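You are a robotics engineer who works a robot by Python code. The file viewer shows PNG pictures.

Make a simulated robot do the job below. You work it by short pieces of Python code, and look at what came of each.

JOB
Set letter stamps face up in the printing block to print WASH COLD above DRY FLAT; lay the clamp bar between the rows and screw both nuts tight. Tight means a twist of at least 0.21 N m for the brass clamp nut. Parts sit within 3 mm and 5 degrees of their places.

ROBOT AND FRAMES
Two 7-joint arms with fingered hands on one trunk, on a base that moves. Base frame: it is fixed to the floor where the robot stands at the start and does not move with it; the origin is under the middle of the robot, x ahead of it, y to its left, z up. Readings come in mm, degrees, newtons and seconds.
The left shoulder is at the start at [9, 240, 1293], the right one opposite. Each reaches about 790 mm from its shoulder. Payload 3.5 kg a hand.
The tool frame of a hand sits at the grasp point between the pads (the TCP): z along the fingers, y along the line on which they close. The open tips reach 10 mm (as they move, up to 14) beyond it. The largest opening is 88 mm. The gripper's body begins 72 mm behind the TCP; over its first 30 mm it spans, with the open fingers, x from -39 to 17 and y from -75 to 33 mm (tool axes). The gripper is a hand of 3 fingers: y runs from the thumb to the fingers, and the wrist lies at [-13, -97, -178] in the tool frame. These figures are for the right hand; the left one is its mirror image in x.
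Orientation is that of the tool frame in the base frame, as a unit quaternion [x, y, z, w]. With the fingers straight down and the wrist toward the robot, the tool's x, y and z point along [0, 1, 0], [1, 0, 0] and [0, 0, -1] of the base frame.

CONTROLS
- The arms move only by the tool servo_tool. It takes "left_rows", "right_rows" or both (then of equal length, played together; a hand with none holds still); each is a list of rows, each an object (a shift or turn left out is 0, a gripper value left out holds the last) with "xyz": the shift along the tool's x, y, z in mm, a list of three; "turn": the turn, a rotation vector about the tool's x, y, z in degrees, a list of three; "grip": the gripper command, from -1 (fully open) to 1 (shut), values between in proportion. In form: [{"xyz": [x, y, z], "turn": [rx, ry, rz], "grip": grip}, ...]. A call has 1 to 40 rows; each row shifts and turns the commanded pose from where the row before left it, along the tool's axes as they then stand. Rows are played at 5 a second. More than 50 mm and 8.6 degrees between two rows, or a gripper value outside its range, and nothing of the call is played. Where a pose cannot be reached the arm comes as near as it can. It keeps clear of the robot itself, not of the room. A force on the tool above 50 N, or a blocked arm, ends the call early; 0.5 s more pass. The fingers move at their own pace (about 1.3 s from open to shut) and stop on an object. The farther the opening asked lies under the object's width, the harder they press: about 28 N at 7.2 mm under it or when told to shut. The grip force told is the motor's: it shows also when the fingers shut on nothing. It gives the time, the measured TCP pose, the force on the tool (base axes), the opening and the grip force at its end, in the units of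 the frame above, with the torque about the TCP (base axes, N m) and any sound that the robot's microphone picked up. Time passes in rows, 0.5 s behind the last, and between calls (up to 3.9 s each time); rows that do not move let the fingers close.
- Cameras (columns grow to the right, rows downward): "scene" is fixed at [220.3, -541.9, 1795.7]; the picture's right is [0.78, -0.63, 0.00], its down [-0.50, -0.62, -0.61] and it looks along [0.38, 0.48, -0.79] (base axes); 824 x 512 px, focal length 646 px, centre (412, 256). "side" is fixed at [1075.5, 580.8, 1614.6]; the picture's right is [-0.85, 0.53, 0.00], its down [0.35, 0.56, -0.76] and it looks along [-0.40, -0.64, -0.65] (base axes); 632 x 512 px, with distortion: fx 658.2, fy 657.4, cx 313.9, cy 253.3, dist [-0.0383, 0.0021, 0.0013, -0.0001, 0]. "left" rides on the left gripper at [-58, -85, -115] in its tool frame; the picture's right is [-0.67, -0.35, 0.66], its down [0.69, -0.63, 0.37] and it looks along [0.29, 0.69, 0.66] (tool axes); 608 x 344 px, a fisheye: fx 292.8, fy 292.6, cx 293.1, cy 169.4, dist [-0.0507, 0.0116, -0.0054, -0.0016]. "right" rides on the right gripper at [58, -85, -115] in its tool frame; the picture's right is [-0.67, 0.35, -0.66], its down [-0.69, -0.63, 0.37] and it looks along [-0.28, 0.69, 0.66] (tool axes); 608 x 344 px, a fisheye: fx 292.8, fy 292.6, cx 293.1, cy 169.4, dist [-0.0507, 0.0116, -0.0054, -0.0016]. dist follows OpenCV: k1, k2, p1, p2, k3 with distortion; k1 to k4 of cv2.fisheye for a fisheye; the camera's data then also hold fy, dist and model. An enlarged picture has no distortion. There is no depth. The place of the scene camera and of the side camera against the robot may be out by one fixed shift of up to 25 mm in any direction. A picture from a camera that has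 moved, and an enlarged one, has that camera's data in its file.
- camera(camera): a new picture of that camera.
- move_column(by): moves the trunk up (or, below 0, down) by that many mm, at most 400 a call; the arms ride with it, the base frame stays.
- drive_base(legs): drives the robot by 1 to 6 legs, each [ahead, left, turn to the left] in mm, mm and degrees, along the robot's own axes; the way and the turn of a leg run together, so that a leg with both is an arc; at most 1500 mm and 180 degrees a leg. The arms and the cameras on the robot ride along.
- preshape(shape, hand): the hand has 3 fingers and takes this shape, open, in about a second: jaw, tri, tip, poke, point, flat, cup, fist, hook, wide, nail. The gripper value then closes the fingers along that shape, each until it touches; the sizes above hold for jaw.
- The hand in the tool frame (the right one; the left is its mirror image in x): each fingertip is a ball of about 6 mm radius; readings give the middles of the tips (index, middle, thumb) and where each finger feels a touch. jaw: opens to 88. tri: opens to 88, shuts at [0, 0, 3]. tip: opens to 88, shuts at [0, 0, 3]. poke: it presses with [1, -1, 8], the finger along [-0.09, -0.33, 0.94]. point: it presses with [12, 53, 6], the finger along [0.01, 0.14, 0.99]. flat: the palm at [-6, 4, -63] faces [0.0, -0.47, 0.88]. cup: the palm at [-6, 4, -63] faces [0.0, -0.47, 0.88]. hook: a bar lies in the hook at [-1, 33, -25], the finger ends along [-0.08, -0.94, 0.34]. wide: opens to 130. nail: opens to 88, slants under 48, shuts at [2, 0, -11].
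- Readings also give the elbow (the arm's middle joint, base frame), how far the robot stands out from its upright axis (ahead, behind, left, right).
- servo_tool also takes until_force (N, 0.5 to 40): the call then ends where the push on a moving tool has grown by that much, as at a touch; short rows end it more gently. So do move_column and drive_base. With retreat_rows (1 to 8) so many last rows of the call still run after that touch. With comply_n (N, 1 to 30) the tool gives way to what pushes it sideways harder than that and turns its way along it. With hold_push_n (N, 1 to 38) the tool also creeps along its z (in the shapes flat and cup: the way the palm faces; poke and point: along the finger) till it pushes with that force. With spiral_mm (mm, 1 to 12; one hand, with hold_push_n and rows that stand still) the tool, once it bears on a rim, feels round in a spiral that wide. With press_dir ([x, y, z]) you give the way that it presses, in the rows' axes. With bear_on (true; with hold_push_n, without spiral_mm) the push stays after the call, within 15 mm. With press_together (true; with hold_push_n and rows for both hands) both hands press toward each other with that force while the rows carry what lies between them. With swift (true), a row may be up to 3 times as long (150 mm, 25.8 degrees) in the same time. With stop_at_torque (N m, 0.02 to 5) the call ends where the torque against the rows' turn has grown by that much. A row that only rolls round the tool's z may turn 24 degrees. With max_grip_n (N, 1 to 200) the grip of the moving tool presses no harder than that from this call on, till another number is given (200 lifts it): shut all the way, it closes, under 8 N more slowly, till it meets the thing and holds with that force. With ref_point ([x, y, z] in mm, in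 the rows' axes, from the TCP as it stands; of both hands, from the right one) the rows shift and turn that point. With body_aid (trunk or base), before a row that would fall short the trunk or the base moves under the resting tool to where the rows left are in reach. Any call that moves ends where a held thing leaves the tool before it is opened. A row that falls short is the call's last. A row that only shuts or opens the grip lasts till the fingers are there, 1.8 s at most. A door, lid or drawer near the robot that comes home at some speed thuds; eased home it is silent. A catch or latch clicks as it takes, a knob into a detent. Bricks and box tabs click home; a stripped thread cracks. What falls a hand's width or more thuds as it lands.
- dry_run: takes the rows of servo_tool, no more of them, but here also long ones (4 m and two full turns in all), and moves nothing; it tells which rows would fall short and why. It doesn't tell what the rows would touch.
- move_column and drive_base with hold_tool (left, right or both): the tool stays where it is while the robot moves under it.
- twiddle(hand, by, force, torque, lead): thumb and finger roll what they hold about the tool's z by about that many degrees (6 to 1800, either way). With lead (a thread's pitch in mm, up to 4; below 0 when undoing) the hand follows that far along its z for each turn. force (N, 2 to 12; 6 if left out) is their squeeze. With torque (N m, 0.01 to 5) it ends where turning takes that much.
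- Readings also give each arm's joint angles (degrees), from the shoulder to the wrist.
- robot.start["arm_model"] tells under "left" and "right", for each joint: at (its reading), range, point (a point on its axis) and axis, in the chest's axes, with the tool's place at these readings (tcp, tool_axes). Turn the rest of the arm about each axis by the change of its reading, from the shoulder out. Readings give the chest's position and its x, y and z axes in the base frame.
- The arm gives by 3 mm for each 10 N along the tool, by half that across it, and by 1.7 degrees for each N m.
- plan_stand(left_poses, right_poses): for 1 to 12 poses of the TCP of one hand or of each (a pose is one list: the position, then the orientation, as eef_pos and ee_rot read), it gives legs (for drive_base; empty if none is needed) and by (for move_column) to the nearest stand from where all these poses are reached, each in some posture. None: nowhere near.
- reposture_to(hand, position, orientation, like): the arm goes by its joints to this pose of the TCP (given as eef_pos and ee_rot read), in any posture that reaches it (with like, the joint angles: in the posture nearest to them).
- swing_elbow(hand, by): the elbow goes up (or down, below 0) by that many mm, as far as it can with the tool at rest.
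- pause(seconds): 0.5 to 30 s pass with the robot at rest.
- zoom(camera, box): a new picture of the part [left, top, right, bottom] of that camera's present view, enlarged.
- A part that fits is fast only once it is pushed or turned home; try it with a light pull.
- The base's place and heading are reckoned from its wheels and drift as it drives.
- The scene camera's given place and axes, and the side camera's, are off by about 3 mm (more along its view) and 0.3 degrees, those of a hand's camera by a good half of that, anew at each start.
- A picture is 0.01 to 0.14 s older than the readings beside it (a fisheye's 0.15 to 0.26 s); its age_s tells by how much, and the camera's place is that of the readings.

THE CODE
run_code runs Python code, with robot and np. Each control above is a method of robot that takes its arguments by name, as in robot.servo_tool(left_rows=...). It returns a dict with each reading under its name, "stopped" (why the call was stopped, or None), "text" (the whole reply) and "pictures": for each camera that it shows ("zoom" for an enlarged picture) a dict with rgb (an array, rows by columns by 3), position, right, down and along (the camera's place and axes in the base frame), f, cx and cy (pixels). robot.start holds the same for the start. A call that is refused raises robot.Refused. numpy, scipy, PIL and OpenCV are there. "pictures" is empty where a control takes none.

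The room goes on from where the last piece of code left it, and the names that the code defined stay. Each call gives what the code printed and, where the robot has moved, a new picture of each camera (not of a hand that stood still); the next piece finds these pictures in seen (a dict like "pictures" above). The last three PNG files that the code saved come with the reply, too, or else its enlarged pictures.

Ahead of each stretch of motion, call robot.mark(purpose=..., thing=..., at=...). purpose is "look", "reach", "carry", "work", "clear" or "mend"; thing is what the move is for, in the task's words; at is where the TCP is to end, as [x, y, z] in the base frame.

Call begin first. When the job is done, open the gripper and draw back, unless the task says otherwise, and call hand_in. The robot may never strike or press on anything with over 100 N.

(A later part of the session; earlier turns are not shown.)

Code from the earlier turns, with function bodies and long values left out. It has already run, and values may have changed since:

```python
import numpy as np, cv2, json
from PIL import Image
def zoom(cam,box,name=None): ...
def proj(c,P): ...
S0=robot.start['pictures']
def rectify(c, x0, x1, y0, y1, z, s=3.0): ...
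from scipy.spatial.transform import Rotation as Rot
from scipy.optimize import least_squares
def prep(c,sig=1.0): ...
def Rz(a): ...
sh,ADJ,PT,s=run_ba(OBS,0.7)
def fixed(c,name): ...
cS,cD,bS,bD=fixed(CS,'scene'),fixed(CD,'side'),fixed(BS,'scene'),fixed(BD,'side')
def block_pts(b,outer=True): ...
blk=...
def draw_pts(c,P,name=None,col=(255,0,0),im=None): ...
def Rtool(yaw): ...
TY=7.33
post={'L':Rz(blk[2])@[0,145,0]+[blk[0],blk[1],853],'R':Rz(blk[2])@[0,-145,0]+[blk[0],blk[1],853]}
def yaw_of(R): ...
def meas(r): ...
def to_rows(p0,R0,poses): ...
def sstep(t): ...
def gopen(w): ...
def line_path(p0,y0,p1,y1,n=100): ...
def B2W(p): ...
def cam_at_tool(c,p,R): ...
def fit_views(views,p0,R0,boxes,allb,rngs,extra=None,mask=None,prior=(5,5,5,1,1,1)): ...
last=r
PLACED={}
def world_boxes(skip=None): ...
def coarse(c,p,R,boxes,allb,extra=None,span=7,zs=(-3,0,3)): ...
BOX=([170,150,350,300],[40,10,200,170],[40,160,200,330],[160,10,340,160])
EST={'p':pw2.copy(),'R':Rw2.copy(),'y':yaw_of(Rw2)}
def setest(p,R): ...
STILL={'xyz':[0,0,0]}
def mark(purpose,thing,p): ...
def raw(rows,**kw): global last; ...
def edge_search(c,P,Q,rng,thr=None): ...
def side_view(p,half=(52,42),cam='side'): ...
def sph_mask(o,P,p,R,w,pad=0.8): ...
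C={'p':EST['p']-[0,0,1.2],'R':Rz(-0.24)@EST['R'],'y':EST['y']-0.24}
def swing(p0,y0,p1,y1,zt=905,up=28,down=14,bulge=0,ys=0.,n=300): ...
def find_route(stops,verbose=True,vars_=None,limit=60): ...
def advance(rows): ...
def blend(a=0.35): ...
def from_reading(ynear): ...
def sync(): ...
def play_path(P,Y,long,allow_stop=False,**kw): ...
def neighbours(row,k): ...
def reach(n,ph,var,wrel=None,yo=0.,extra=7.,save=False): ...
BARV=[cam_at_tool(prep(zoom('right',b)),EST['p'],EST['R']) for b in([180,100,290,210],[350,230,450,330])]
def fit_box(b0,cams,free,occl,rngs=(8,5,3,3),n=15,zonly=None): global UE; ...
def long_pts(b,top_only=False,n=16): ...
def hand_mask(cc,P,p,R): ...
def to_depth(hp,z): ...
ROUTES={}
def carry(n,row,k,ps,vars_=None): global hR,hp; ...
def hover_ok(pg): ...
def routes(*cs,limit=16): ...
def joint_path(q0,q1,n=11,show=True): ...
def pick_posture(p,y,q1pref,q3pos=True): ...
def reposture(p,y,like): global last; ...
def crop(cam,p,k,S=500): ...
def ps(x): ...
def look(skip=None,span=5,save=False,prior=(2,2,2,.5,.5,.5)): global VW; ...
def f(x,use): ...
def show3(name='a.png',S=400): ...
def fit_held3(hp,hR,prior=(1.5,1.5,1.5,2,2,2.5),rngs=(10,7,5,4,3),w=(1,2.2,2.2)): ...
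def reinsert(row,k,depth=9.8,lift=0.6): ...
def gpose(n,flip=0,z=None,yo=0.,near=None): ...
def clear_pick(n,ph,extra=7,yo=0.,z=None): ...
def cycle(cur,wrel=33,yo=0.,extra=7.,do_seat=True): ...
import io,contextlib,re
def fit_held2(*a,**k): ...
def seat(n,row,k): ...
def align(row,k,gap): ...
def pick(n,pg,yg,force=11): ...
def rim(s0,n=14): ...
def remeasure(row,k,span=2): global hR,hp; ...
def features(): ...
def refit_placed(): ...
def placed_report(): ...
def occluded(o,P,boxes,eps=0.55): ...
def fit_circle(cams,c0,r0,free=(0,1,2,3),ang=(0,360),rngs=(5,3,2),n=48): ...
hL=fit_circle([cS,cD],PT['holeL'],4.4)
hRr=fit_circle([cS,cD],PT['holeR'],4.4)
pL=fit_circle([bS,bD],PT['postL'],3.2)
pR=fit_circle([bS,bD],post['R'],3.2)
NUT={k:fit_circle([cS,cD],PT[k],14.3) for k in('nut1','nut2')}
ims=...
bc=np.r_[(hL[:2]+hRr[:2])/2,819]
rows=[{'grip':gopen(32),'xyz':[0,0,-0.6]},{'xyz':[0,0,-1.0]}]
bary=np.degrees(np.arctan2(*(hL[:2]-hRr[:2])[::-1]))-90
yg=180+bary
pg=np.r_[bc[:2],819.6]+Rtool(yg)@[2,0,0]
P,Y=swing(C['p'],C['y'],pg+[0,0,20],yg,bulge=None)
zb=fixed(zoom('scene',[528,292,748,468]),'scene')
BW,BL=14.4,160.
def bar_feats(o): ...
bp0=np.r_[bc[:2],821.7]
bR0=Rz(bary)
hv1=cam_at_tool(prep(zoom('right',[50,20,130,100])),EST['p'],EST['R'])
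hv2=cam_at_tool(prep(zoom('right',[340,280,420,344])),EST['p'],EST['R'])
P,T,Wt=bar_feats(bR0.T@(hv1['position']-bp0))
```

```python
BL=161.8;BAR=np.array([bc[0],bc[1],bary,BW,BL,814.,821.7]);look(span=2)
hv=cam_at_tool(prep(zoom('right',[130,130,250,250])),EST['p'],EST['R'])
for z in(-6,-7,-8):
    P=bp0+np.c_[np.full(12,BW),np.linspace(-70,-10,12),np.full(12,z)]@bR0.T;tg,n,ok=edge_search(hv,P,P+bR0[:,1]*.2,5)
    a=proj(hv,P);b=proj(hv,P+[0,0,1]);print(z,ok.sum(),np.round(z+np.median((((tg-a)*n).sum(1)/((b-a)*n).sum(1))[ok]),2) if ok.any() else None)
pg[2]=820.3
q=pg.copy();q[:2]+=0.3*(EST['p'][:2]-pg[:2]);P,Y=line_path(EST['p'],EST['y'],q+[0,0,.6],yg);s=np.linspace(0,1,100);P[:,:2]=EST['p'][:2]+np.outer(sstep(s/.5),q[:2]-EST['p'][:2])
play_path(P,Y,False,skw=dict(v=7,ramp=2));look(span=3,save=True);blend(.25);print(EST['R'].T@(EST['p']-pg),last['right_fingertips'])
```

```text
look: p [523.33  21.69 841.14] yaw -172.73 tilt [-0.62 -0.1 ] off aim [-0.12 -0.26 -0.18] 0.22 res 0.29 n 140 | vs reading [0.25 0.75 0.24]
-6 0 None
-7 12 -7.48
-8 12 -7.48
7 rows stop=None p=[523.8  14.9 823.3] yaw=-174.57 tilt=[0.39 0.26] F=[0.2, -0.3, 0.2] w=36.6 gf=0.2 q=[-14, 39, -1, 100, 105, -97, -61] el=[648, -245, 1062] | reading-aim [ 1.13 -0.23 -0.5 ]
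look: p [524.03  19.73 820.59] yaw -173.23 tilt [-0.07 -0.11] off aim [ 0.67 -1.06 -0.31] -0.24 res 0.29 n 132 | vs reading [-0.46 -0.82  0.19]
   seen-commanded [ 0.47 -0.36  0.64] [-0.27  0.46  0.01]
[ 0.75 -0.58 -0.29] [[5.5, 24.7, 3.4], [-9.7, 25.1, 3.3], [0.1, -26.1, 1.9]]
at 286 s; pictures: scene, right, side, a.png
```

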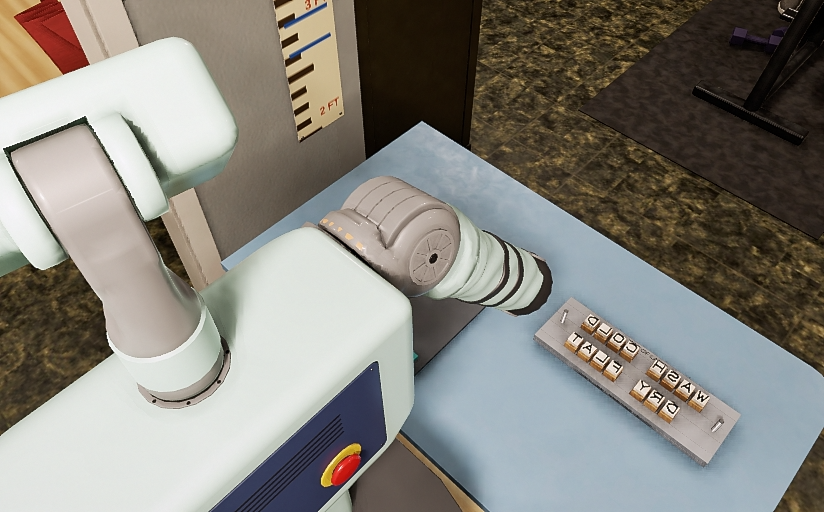

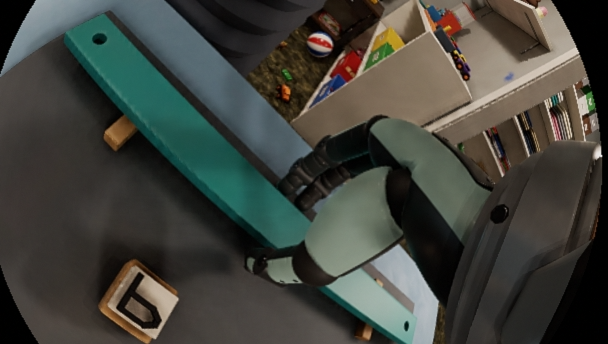

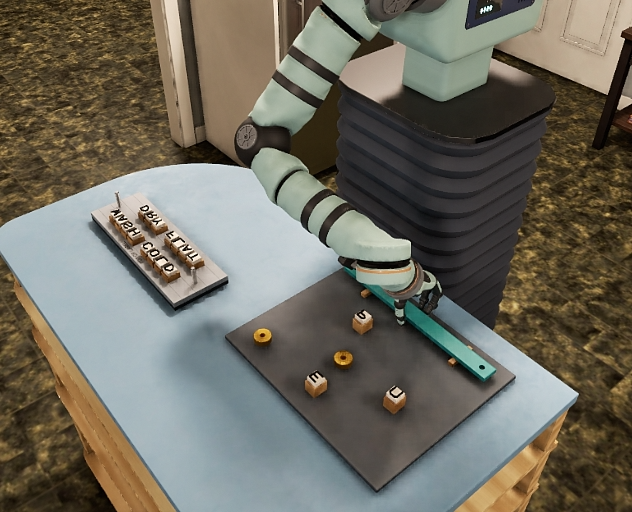

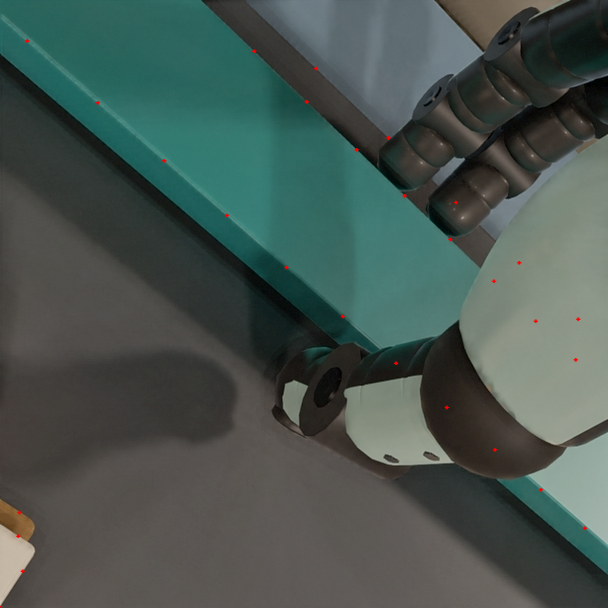

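```python
rows=[{'xyz':[0,0,1.0]},dict(STILL),{'grip':1.0},dict(STILL)];raw(rows,max_grip_n=14);advance(rows);EST['p']=EST['p']-[0,0,1]
hp=np.zeros(3);BAR_ON_TRAY=False;look(span=0,prior=(.7,.7,.7,.2,.2,.2));blend(.25)
def bar_views(p,R,scene=True):
    V=[cam_at_tool(prep(zoom('right',b)),EST['p'],EST['R']) for b in([45,5,145,105],[130,100,280,250],[330,265,430,344])]
    for v in V: v['w']=0.55 if v['f']>1000 else 0.8;v['hand']=True
    for t in(-125,0,125):
        c=p+R[:,1]*t;V.append(side_view(c))
        if scene: V.append(side_view(c,half=(68,42),cam='scene'))
    return V
def fit_bar(p0,R0,V,rngs=(9,6,4,3,2),prior=(3,3,3,2,2,2),save='b.png',occ=None):
    x=np.zeros(6);prior=np.array(prior,float);occ=world_boxes() if occ is None else occ
    def ps(x): return p0+x[:3],Rot.from_rotvec(np.radians(x[3:])).as_matrix()@R0
    for rng in rngs:
        p,R=ps(x);D=[]
        for cam in V:
            ow=np.array(cam['position']);P,T,Wt=bar_feats(R.T@(ow-p));P=P*[1,1,7.6/8];Pw=p+P@R.T
            m=~(hand_mask(cam,Pw,EST['p'],EST['R']) if cam.get('hand') else sph_mask(ow,Pw,EST['p'],EST['R'],last['right_width'],1.5))&~occluded(ow,Pw,occ,eps=-.5)&((Pw-ow)@cam['along']>20)
            if m.sum()<3: continue
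            k=1/cam.get('w',1.);tg,n,ok=edge_search(cam,Pw[m],Pw[m]+.2*T[m]@R.T,max(2,int(rng*k)));D.append((cam,P[m][ok],tg[ok],n[ok],Wt[m][ok]/k))
        def g(x):
            p,R=ps(x);r=np.concatenate([((proj(c,p+P@R.T)-tg)*n).sum(1)*w for c,P,tg,n,w in D]);k=max(.7,rng/4);return np.r_[np.sign(r)*k*np.sqrt(np.log1p((r/k)**2)),x/prior*.5]
        s=least_squares(g,x);x=s.x
    p,R=ps(x);print('bar: p',p,'yaw %.2f'%np.degrees(np.arctan2(R[1,0],R[0,0])),'pitch(L up) %.2f roll(far up) %.2f'%(np.degrees(R[2,1]),np.degrees(R[2,0])),'res %.2f'%np.median(np.abs(s.fun)),[len(d[1]) for d in D])
    if save:
        ims=[]
        for t in(145,-145):
            c=p+R[:,1]*t;row=[]
            for cam in V:
                u,v=proj(cam,c);h,w=cam['rgb'].shape[:2]
                if 20<u<w-20 and 20<v<h-20 and (c-cam['position'])@cam['along']>20:
                    k=5.5*np.linalg.norm(c-cam['position'])/cam['f'];cc=crop(cam,c,k*(0.55 if cam.get('hand') else 1),260);P=bar_feats(R.T@(cam['position']-p))[0];P=P[P[:,1]*t>0];row.append(draw_pts(cc,p+P@R.T))
            while len(row)<3: row.append(np.zeros((260,260,3),np.uint8))
            ims.append(np.hstack(row[:3]))
        Image.fromarray(np.vstack(ims)).save(save)
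    return p,R
bp,bR=fit_bar(bp0,bR0,bar_views(bp0,bR0,scene=False));print(last['right_touch'],EST['R'].T@(bp-EST['p']))
```

```text
stop=None p=[523.7  15.  824. ] yaw=-174.57 tilt=[0.39 0.26] F=[0.1, 0.3, -0.6] w=21.7 gf=14.6 q=[-14, 39, -2, 100, 105, -97, -61] el=[648, -245, 1062]
    {'right_mean force': [-0.33, -0.07, -0.11], 'right_touch': [[5.0, 13.7, 3.9], [-10.1, 14.4, 2.5], [-0.5, -14.7, 2.4]]}
look: p [523.37  19.45 818.  ] yaw -172.81 tilt [-0.22 -0.55] off aim [-0.67 -0.28 -1.59] 0.42 res 0.38 n 80 | vs reading [-1.02 -1.21 -3.1 ]
   seen-commanded [-0.32 -0.56 -1.11] [-0.64  0.51  0.43]
bar: p [522.83  21.54 820.53] yaw 7.40 pitch(L up) -0.51 roll(far up) -0.32 res 0.30 [50, 31, 10, 4, 39, 82]
[[5.0, 13.7, 3.9], [-10.1, 14.4, 2.5], [-0.5, -14.7, 2.4]] [-2.12  0.29 -2.55]
at 287 s; pictures: scene, right, side, b.png
```

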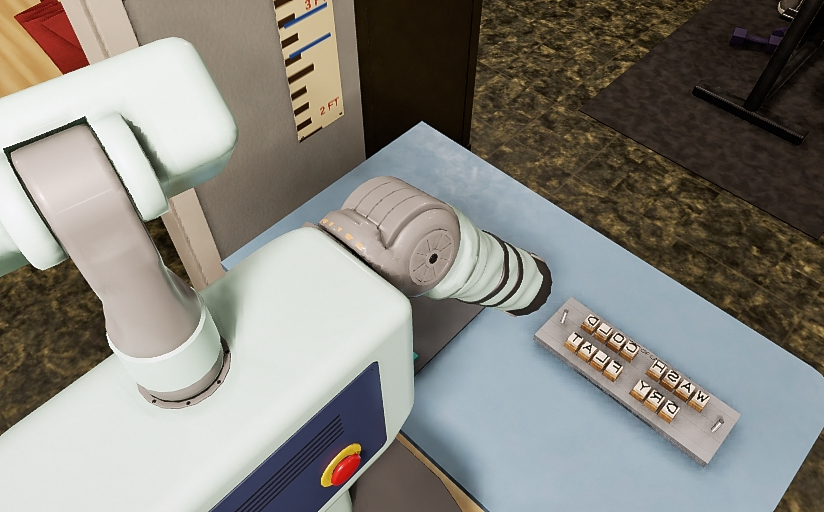

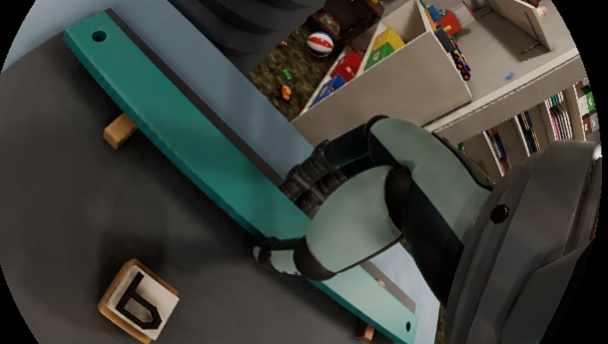

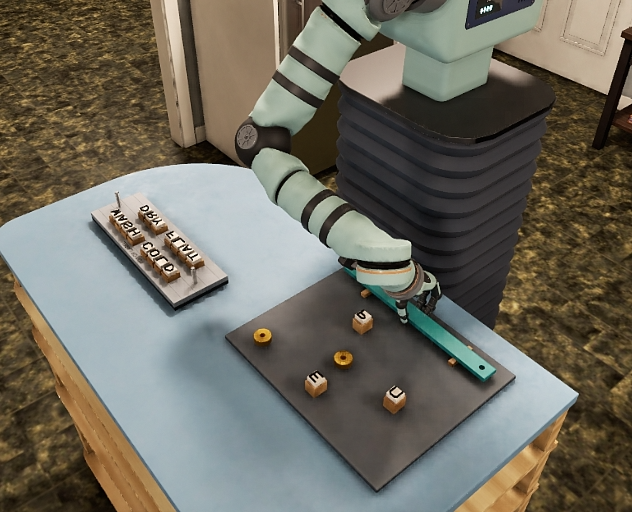

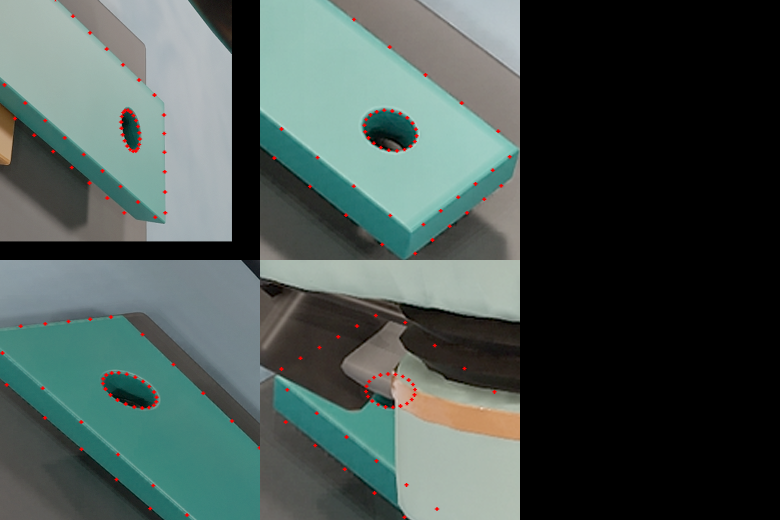

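```python
bh_p=EST['R'].T@(bp-EST['p']);bh_R=EST['R'].T@bR
POST={'L':np.array([800.15,-242.17,854.]),'R':np.array([837.0,-529.72,854.])};PC=(POST['L']+POST['R'])/2;PY=np.degrees(np.arctan2(*(POST['L']-POST['R'])[[1,0]]))-90;print(PC,PY)
yp=PY+180-0.2;pp=np.r_[PC[:2],854+8+12]-Rtool(yp)@bh_p
P,Y=swing(C['p'],C['y'],pp,yp,zt=900,up=35,down=10,bulge=None)
mark('carry','clamp bar',np.r_[pp[:2],836])
play_path(P,Y,True,skw=dict(v=30,ramp=3.5),settle=3);print(last.get('right_mean force'),last.get('right_touch'))
def look_bar(span=5):
    global VW
    raw_=prep(robot.camera(camera='right')['pictures']['right'],0.6);VW=[prep(zoom('right',b)) for b in BOX+([230,250,420,344],)]
    every=world_boxes();ab=every+[(*b[:3],8.5,8,b[6],b[6]+2.5) for b in every[1::2]];c=EST['p']+EST['R']@bh_p;ab.append((c[0],c[1],EST['y'],BW+5,BL+4,c[2]-13,c[2]+5));ex=features()
    p=coarse(raw_,EST['p'],EST['R'],[],ab,ex,span=span,zs=np.arange(-4,4.1,2) if span>2 else(-1.5,0,1.5)) if span else EST['p']
    p,R,e,n=fit_views(VW,p,EST['R'],[],ab,[5,3,2,2],extra=ex,mask=hand_mask,prior=(2,2,2,.5,.5,.5))
    print('look: p',p,'yaw %.2f'%yaw_of(R),'tilt',np.degrees(R[:2,2]),'off aim',p-EST['p'],'res %.2f n %d'%(e,n),'| vs reading',p-B2W(meas(last)[0]));setest(p,R)
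look_bar(6);blend()
ims=[cv2.resize(zoom('scene',[530,285,660,375])['rgb'],(515,320)),cv2.resize(zoom('scene',[640,370,770,460])['rgb'],(515,320)),cv2.resize(zoom('side',[130,215,240,305])['rgb'],(395,320))]
Image.fromarray(np.hstack(ims)).save('a.png')
```

```text
[ 818.58 -385.94  854.  ] 7.302743622051111
26 rows stop=None p=[ 807.7 -399.4  875.8] yaw=-174.57 tilt=[0.39 0.26] F=[-0.3, -0.6, -1.6] w=21.5 gf=13.8 q=[-55, 36, 47, 64, 128, -131, -121] el=[641, -427, 1169] | reading-aim [-3.73 -0.85  1.45]
[0.03, 0.03, -2.0] [[6.4, 14.4, 4.0], [-9.5, 13.6, 3.2], [0.3, -14.6, 2.9]]
look: p [ 816.55 -388.55  872.81] yaw -173.35 tilt [0.18 0.13] off aim [-2.57 -0.54  1.36] res 0.30 n 425 | vs reading [ 1.16  0.31 -0.09]
   seen-commanded [-2.56 -0.53  1.37] [ 0.13 -0.17 -0.45]
at 293 s; pictures: scene, right, side, a.png
```

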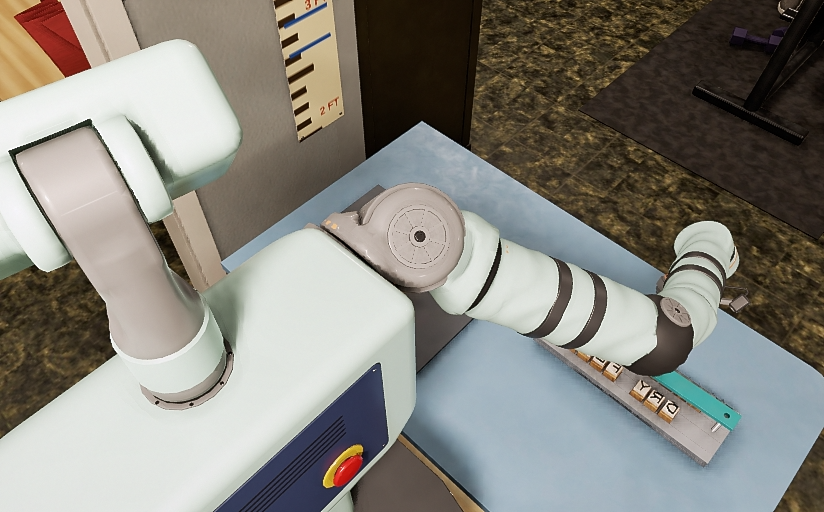

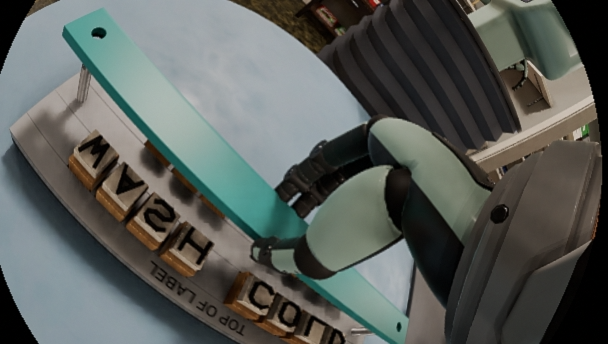

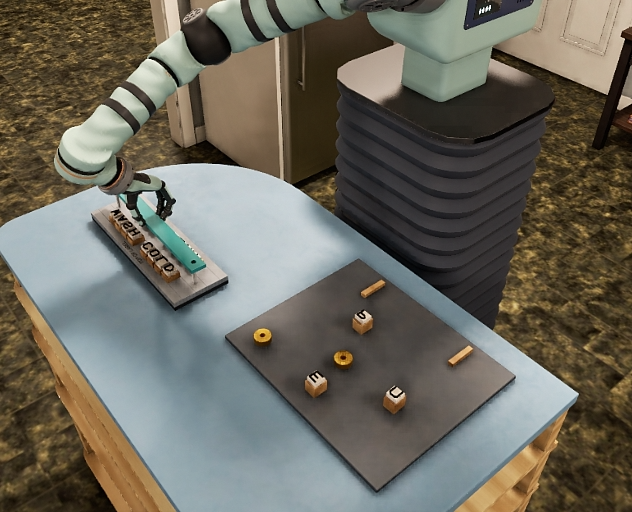

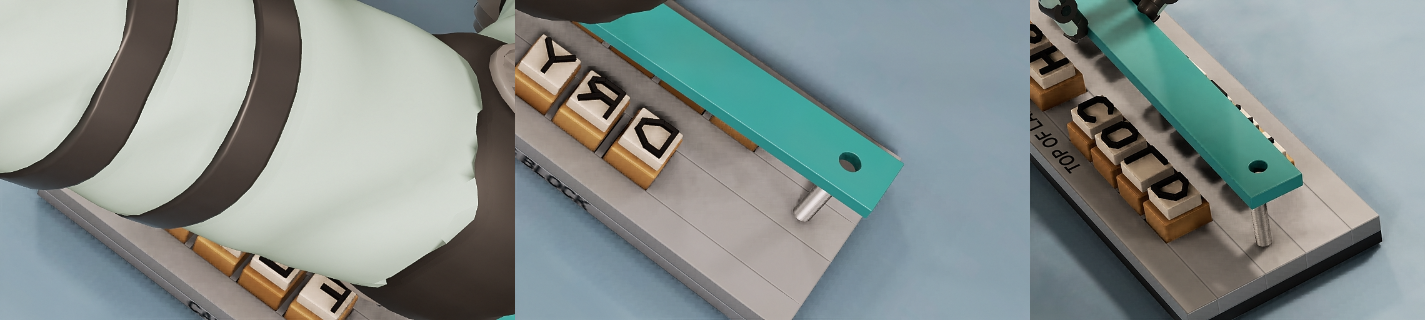

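```python
def bar_views(p,R):
    V=[cam_at_tool(prep(zoom('right',b)),EST['p'],EST['R']) for b in([45,0,145,100],[130,100,280,250],[335,270,430,344])]
    for v in V: v['w']=0.55 if v['f']>1000 else 0.8;v['hand']=True
    V.append(side_align2(side_view(p+R[:,1]*115)));V.append(side_align2(side_view(p-R[:,1]*125,half=(60,42),cam='scene')))
    return V
def side_align2(sv):
    P,T=block_pts(blk);m=np.arange(len(P))>=len(P)-56;P,T=P[m],T[m];tg,n,ok=edge_search(sv,P,P+T*.3,2)
    if ok.sum()>=8:
        s=least_squares(lambda x:np.r_[((proj(sv,P)+x-tg)*n).sum(1)[ok],x*.7],np.zeros(2),loss='cauchy',f_scale=.4);sv=dict(sv);sv['cx']+=s.x[0];sv['cy']+=s.x[1];sv['shift']=s.x
    return sv
def holes(p,R,quiet=False):
    out={}
    for k,t in(('L',145),('R',-145)): out[k]=Rz(-PY)@(p+R@[0,t,-8]-POST[k])
    if not quiet: print('hole underside vs post top (far,left,z): L',out['L'],'R',out['R'])
    return out
def find_hole(cam,c,rad=9):
    u,v=proj(cam,c);r=int(rad*cam['f']/((c-cam['position'])@cam['along'])*1.3);im=cam['F'][...,1];h,w=im.shape
    l,t=max(0,int(u)-r),max(0,int(v)-r);sub=cv2.GaussianBlur(im[t:int(v)+r,l:int(u)+r],(0,0),r/7)-cv2.GaussianBlur(im[t:int(v)+r,l:int(u)+r],(0,0),r/2.5)
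    j,i=np.unravel_index(sub.argmin(),sub.shape);return l+i,t+j
p0,R0=EST['p']+EST['R']@bh_p,EST['R']@bh_R
rawc=cam_at_tool(robot.camera(camera='right')['pictures']['right'],EST['p'],EST['R']);fs,fd=fixed(S0['scene'],'scene'),fixed(S0['side'],'side')
obs=[(rawc,-145,(98,33)),(rawc,145,(399,327)),(fs,-145,(727,415)),(fd,145,(194,262))]
def ps(x): return p0+x[:3],Rot.from_rotvec(np.radians(x[3:])).as_matrix()@R0
s=least_squares(lambda x:np.concatenate([proj(c,ps(x)[0]+ps(x)[1][:,1]*t)-uv for c,t,uv in obs]+[x*[.2,.2,.2,.1,.5,.1]]),np.zeros(6));print(s.x,s.fun)
V=bar_views(*ps(s.x));bp,bR=fit_bar(*ps(s.x),V);holes(bp,bR);print('in hand',EST['R'].T@(bp-EST['p']),[v.get('shift') for v in V[3:]])
```

```text
[ 0.37  0.74 -2.69 -2.61 -0.01  0.64] [ 0.3   0.21 -0.07 -0.36  0.37 -0.33 -0.77 -0.14  0.07  0.15 -0.54 -0.26 -0.01  0.06]
bar: p [ 815.74 -386.46  872.22] yaw 7.47 pitch(L up) -2.32 roll(far up) 1.16 res 0.32 [48, 29, 6, 92, 73]
hole underside vs post top (far,left,z): L [-3.03 -0.55  4.37] R [-2.4  -0.41 16.09]
in hand [-2.16  0.57  0.6 ] [array([0.04, 1.03]), array([-0.3 ,  0.87])]
at 293 s; pictures: b.png
```

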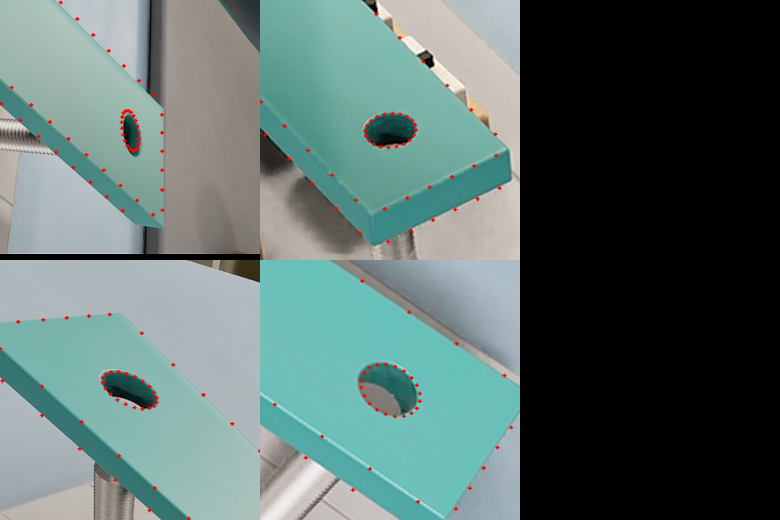

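```python
def bar_target(zL,zR,dL=(0,0),dR=0.,roll=None):
    """tool pose that puts the holes' undersides at these heights over the post tops"""
    a=POST['L']+Rz(PY)@[dL[0],dL[1],zL];b=POST['R']+Rz(PY)@[dR,dL[1],zR];ey=(a-b)/np.linalg.norm(a-b)
    ex=np.cross(ey,[0,0,1.]);ex/=np.linalg.norm(ex);R=np.c_[ex,ey,np.cross(ex,ey)]
    if roll: R=R@Rot.from_rotvec([0,-np.radians(roll),0]).as_matrix()
    p=a-R@[0,145,-8];hp_,hR_=EST['R'].T@(bp-EST['p']),EST['R'].T@bR;Rt=R@hR_.T
    return p-Rt@hp_,Rt
def move_via(poses,**kw):
    rows=to_rows(EST['p'],EST['R'],[(p,R,None) for p,R in poses]);r=raw(rows+kw.pop('tail',[dict(STILL)]),**kw)
    global bp,bR
    hp_,hR_=EST['R'].T@(bp-EST['p']),EST['R'].T@bR
    if r['stopped']: from_reading(EST['y']);sync()
    else: advance(rows);setest(*poses[-1])
    bp,bR=EST['p']+EST['R']@hp_,EST['R']@hR_;return r
def bar_check(save='b.png'):
    global bp,bR,bh_p
    hp_,hR_=EST['R'].T@(bp-EST['p']),EST['R'].T@bR;bh_p=hp_;look_bar(3);blend(.25)
    p0,R0=EST['p']+EST['R']@hp_,EST['R']@hR_;V=bar_views(p0,R0)
    obs=[(V[0],-145),(V[2],145),(V[3],145),(V[4],-145)];best=None
    for pitch in(0,-1.5,1.5):
        R1=R0@Rot.from_rotvec([np.radians(pitch),0,0]).as_matrix();b=io.StringIO()
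        with contextlib.redirect_stdout(b): p,R=fit_bar(p0,R1,V,rngs=(12,8,5,3,2),save=None)
        t=b.getvalue();sc=sum(int(v) for v in re.search(r'\[([\d, ]+)\]\s*$',t).group(1).split(','))/(1+float(re.search(r'res ([\d.]+)',t).group(1)))
        if best is None or sc>best[0]: best=(sc,p,R)
    bp,bR=fit_bar(best[1],best[2],V,rngs=(3,2),save=save);print('   in hand',EST['R'].T@(bp-EST['p']),last.get('right_touch'));return holes(bp,bR)
mark('work','clamp bar',np.r_[PC[:2],836])
k=0.22;o=holes(bp,bR,True);dL=(k*o['L'][0],k*o['L'][1]);dR=k*o['R'][0]
poses=[bar_target(3.6,13.5,(0.5*o['L'][0],0.5*o['L'][1]),0.5*o['R'][0],0.6),bar_target(2.0,10.5,dL,dR,.3),bar_target(0,8.3,dL,dR),bar_target(-2,6,dL,dR),bar_target(-3.2,4.6,dL,dR)]
move_via(poses,until_force=4);o=bar_check()
```

```text
stop=None p=[ 811.6 -399.1  866.2] yaw=-174.57 tilt=[-0.69  0.78] F=[0.8, 0.5, -1.6] w=21.5 gf=14.0 q=[-51, 36, 47, 58, 126, -132, -123] el=[649, -416, 1164]
    {'right_touch': [[5.4, 14.2, 3.9], [-9.4, 13.8, 2.2], [0.4, -15.0, 2.4]]}
look: p [ 818.79 -388.05  864.3 ] yaw -173.43 tilt [-0.26  0.63] off aim [ 0.01 -0.03  1.05] res 0.40 n 438 | vs reading [-0.49  0.45  1.  ]
   seen-commanded [-1.63 -0.37  1.94] [-0.04 -0.92 -0.24]
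bar: p [ 818.91 -386.02  864.23] yaw 5.94 pitch(L up) -0.80 roll(far up) 0.94 res 0.28 [49, 31, 13, 93, 77]
   in hand [-2.   -0.34  0.09] [[5.4, 14.2, 3.9], [-9.4, 13.8, 2.2], [0.4, -15.0, 2.4]]
hole underside vs post top (far,left,z): L [ 3.93 -0.24  0.22] R [-3.04 -0.23  4.25]
at 295 s; pictures: scene, right, side, b.png
```

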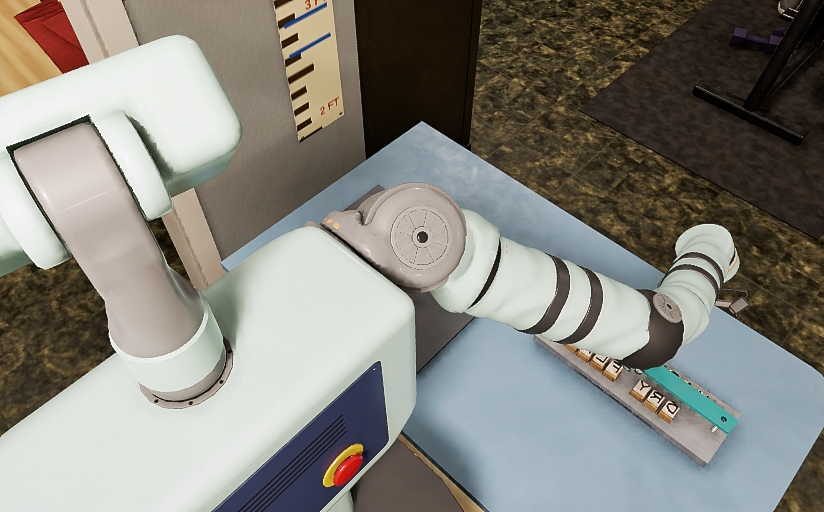

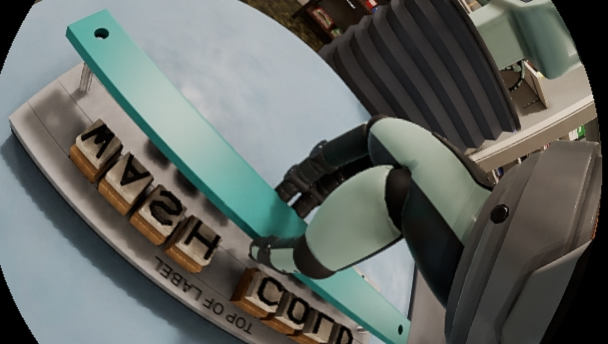

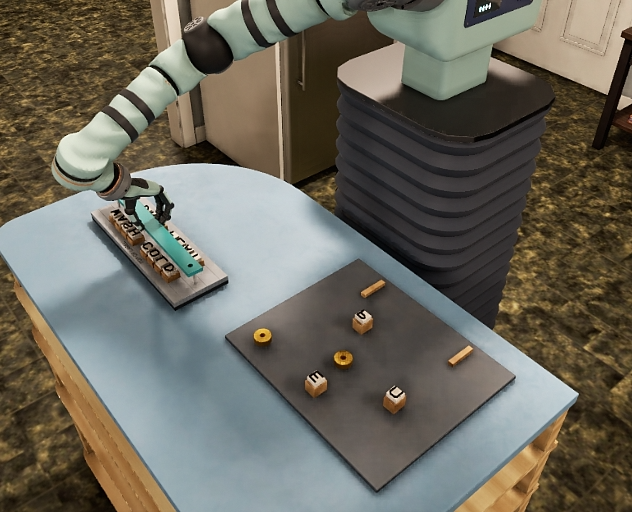

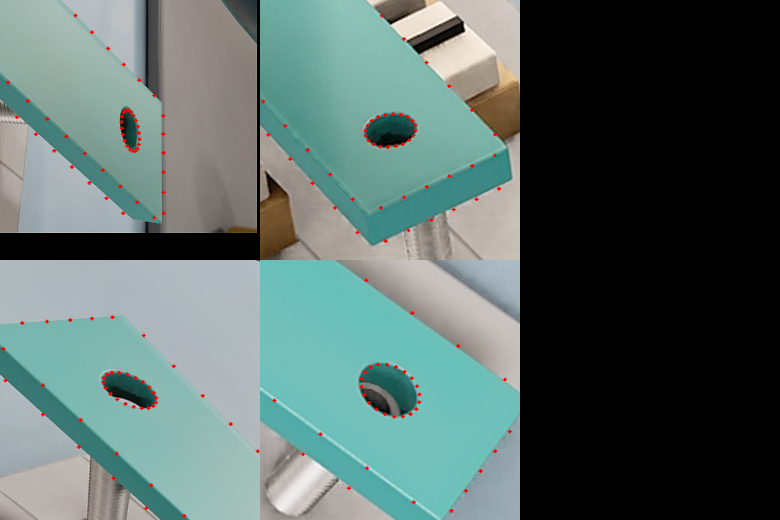

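```python
print(bp, EST, C)
r_=bar_check()
print(r_)
```

```text
[ 818.91 -386.02  864.23] {'p': array([ 818.79, -388.05,  864.3 ]), 'R': array([[ 0.11, -0.99, -0.  ],
       [-0.99, -0.11,  0.01],
       [-0.01,  0.  , -1.  ]]), 'y': np.float64(186.56928095579275)} {'p': array([ 820.02, -387.77,  862.84]), 'R': array([[ 0.12, -0.99, -0.02],
       [-0.99, -0.12,  0.01],
       [-0.01,  0.02, -1.  ]]), 'y': np.float64(186.74839867609327)}
look: p [ 818.84 -388.04  864.38] yaw -173.42 tilt [-0.35  0.61] off aim [0.05 0.   0.07] res 0.37 n 437 | vs reading [-0.44  0.45  1.08]
   seen-commanded [-1.17 -0.28  1.53] [-0.05 -0.6  -0.17]
bar: p [ 818.89 -386.18  864.17] yaw 5.95 pitch(L up) -0.81 roll(far up) 0.67 res 0.27 [49, 27, 13, 93, 73]
   in hand [-1.85 -0.26  0.23] [[5.4, 14.2, 3.9], [-9.4, 13.8, 2.2], [0.4, -15.0, 2.4]]
hole underside vs post top (far,left,z): L [ 3.82 -0.39  0.12] R [-3.08 -0.38  4.21]
{'L': array([ 3.82, -0.39,  0.12]), 'R': array([-3.08, -0.38,  4.21])}
at 295 s; pictures: b.png
```

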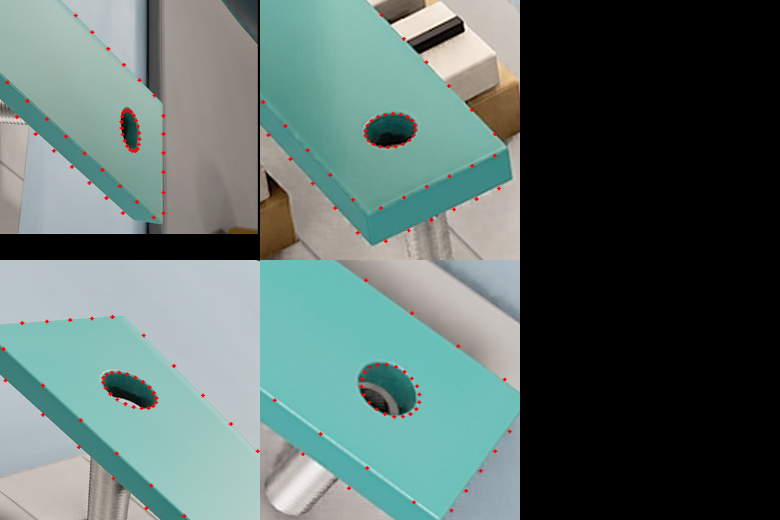

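```python
mark('carry','clamp bar',np.array([818.6,-387.8,839.]))
t1=bar_target(0.3,4.2,dL=(1.5,0),dR=-1.2,roll=0.5);t2=bar_target(-0.7,3.8,dL=(0.2,0),dR=0.,roll=0.5)
print(t1[0],t2[0],EST['p'])
r=move_via([t1,t2],tail=[dict(STILL),dict(STILL)])
print(r['text'][:600])
h=bar_check()
```

```text
[ 818.63 -387.72  864.46] [ 818.6  -387.72  863.76] [ 818.84 -388.04  864.38]
stop=None p=[ 810.4 -398.9  864.5] yaw=-173.18 tilt=[-1.33  0.57] F=[0.2, 0.0, -1.6] w=21.5 gf=14.1 q=[-51, 37, 47, 58, 126, -133, -123] el=[649, -415, 1160]
    {'right_mean force': [0.57, 0.09, -1.85], 'right_touch': [[6.0, 14.1, 3.8], [-8.4, 14.2, 3.4], [0.9, -14.9, 3.5]]}
clock: 295.7
left_eef_pos: [-253.7, 4.5, 1115.0]
left_ee_rot: [-0.058, 0.998, 0.0, 0.001]
left_wrist_force: [0.0, 0.1, 0.1]
left_mean force: [-0.04, -0.07, -0.34]
left_torque: [-0.02, -0.02, -0.04]
left_width: 87.5
left_gripper_force: 0.1
left_shape: jaw
left_fingertips: [[-4.8, 49.7, 1.8], [9.2, 49.7, 2.8], [1.2, -49.5, 1.2]]
left_joint angles: [-22.4, 67.6, 33.9, 129.8, 94.3, -89.3, 46.9]
left_elbow: [-296.1, -359.5, 1200.8]
right_eef_pos: [810.4, -398.9, 864.5]
right_ee_rot: [0.748, -0.664, -0.012, 0.004]
right_wrist_force: [0.2, 0.0, -1.6]
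right_mean force: [0.57, 0.09, -1.85]
right_torque
look: p [ 818.75 -387.35  862.44] yaw -172.07 tilt [-0.96  0.49] off aim [ 0.16  0.37 -1.33] res 0.37 n 431 | vs reading [0.67 0.97 0.84]
   seen-commanded [-0.72  0.16 -0.18] [-0.04 -0.02 -0.09]
bar: p [ 818.35 -385.62  863.07] yaw 7.14 pitch(L up) -1.52 roll(far up) -0.50 res 0.26 [40, 7, 0, 93, 77]
   in hand [-1.77  0.17 -0.61] [[6.0, 14.1, 3.8], [-8.4, 14.2, 3.4], [0.9, -14.9, 3.5]]
hole underside vs post top (far,left,z): L [ 0.12  0.13 -2.77] R [-0.62  0.14  4.91]
at 296 s; pictures: scene, side, b.png
```

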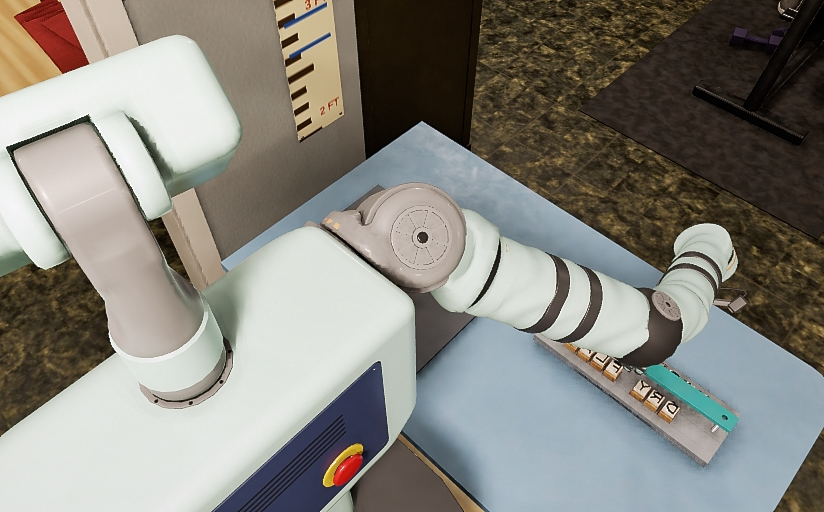

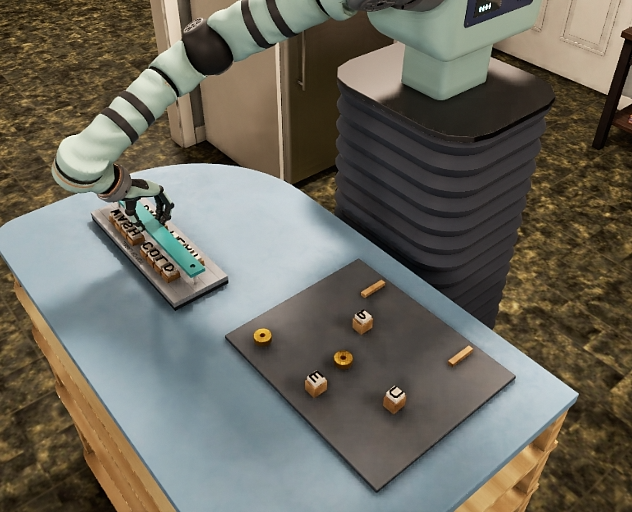

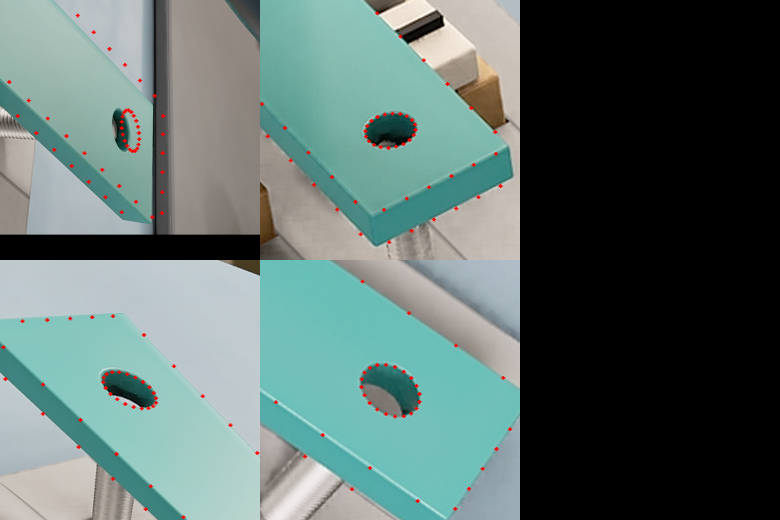

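```python
V=bar_views(bp,bR)
for dz,pitch in((0,0),(-1,-0.5),(-2,-0.8),(-1,-1.0),(0,-1)):
    R1=bR@Rot.from_rotvec([np.radians(pitch),0,0]).as_matrix()
    p,R=fit_bar(bp+[0,0,dz],R1,V,rngs=(12,8,5,3,2),save=None);holes(p,R)
p,R=fit_bar(bp+[0,0,-1],bR@Rot.from_rotvec([np.radians(-.5),0,0]).as_matrix(),V,rngs=(12,8,5,3,2),save='b.png')
Image.fromarray(V[2]['rgb']).save('c.png')
Image.fromarray(crop(V[3],POST['L'],1.2,600)['rgb']).save('d.png')
```

```text
bar: p [ 818.34 -385.66  863.05] yaw 7.15 pitch(L up) -1.53 roll(far up) -0.57 res 0.28 [44, 8, 0, 93, 77]
hole underside vs post top (far,left,z): L [ 0.08  0.1  -2.83] R [-0.63  0.1   4.94]
bar: p [ 818.34 -385.65  863.06] yaw 7.15 pitch(L up) -1.53 roll(far up) -0.57 res 0.28 [44, 7, 0, 93, 77]
hole underside vs post top (far,left,z): L [ 0.08  0.1  -2.82] R [-0.63  0.11  4.94]
bar: p [ 818.34 -385.66  863.05] yaw 7.15 pitch(L up) -1.54 roll(far up) -0.55 res 0.30 [44, 7, 0, 93, 77]
hole underside vs post top (far,left,z): L [ 0.08  0.09 -2.83] R [-0.62  0.1   4.94]
bar: p [ 818.34 -385.65  863.05] yaw 7.15 pitch(L up) -1.53 roll(far up) -0.57 res 0.28 [43, 7, 0, 93, 77]
hole underside vs post top (far,left,z): L [ 0.08  0.11 -2.82] R [-0.63  0.11  4.93]
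bar: p [ 818.34 -385.67  863.05] yaw 7.15 pitch(L up) -1.54 roll(far up) -0.56 res 0.29 [44, 7, 0, 93, 77]
hole underside vs post top (far,left,z): L [ 0.08  0.09 -2.83] R [-0.62  0.1   4.94]
bar: p [ 818.34 -385.65  863.06] yaw 7.15 pitch(L up) -1.53 roll(far up) -0.57 res 0.28 [44, 7, 0, 93, 77]
at 296 s; pictures: b.png, c.png, d.png
```

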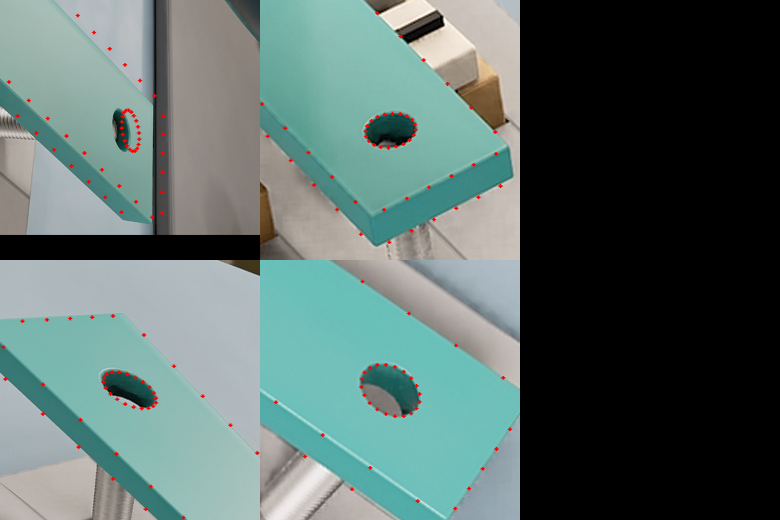

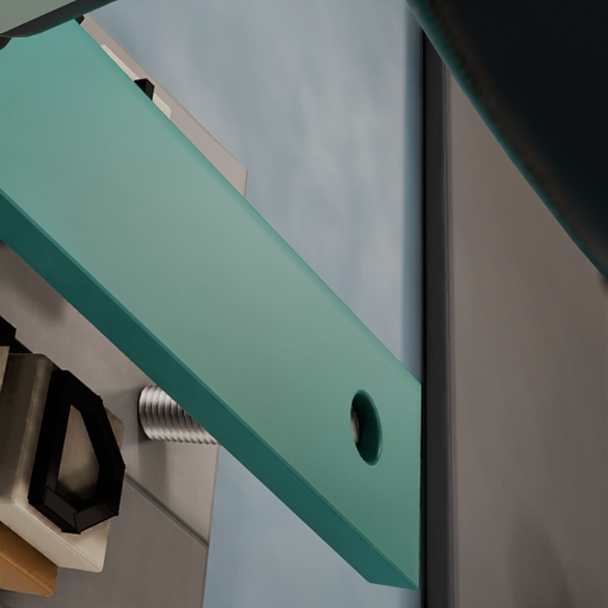

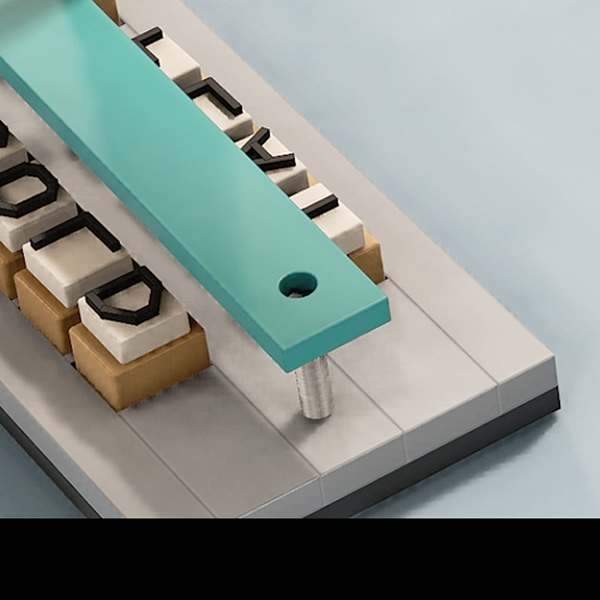

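```python
t1=bar_target(-3.0,2.2,dL=(0.1,0.1),dR=0.,roll=-0.3);t2=bar_target(-3.5,-0.5,dL=(0.1,0.1),dR=0.,roll=-0.3);t3=bar_target(-5,-4,dL=(0.1,0.1),dR=0.,roll=-0.3)
print(t1[0],t2[0],t3[0],EST['p'])
r=move_via([t1,t2,t3],tail=[dict(STILL),dict(STILL)],until_force=4)
h=bar_check()
```

```text
[ 819.04 -387.43  860.95] [ 819.05 -387.5   859.34] [ 819.06 -387.56  856.83] [ 818.75 -387.35  862.44]
stop=None p=[ 810.5 -399.2  859. ] yaw=-172.77 tilt=[-1.03  2.13] F=[0.2, 0.2, -2.1] w=21.4 gf=14.5 q=[-50, 36, 48, 57, 125, -133, -126] el=[650, -414, 1158]
    {'right_mean force': [0.56, -0.05, -2.3], 'right_touch': [[5.5, 14.4, 3.4], [-8.4, 14.0, 3.6], [0.7, -14.8, 3.4]]}
look: p [ 818.6  -387.57  857.04] yaw -171.73 tilt [-0.95  1.82] off aim [-0.46 -0.01  0.21] res 0.31 n 415 | vs reading [0.41 1.04 0.94]
   seen-commanded [-1.    0.11  0.07] [-0.04  0.    0.12]
bar: p [ 817.9  -385.54  857.24] yaw 7.24 pitch(L up) -0.15 roll(far up) 0.36 res 0.23 [24, 12, 0, 94, 77]
   in hand [-2.12  0.4  -0.12] [[5.5, 14.4, 3.4], [-8.4, 14.0, 3.6], [0.7, -14.8, 3.4]]
hole underside vs post top (far,left,z): L [-0.39  0.52 -5.14] R [-0.74  0.42 -4.39]
at 297 s; pictures: scene, right, side, b.png
```

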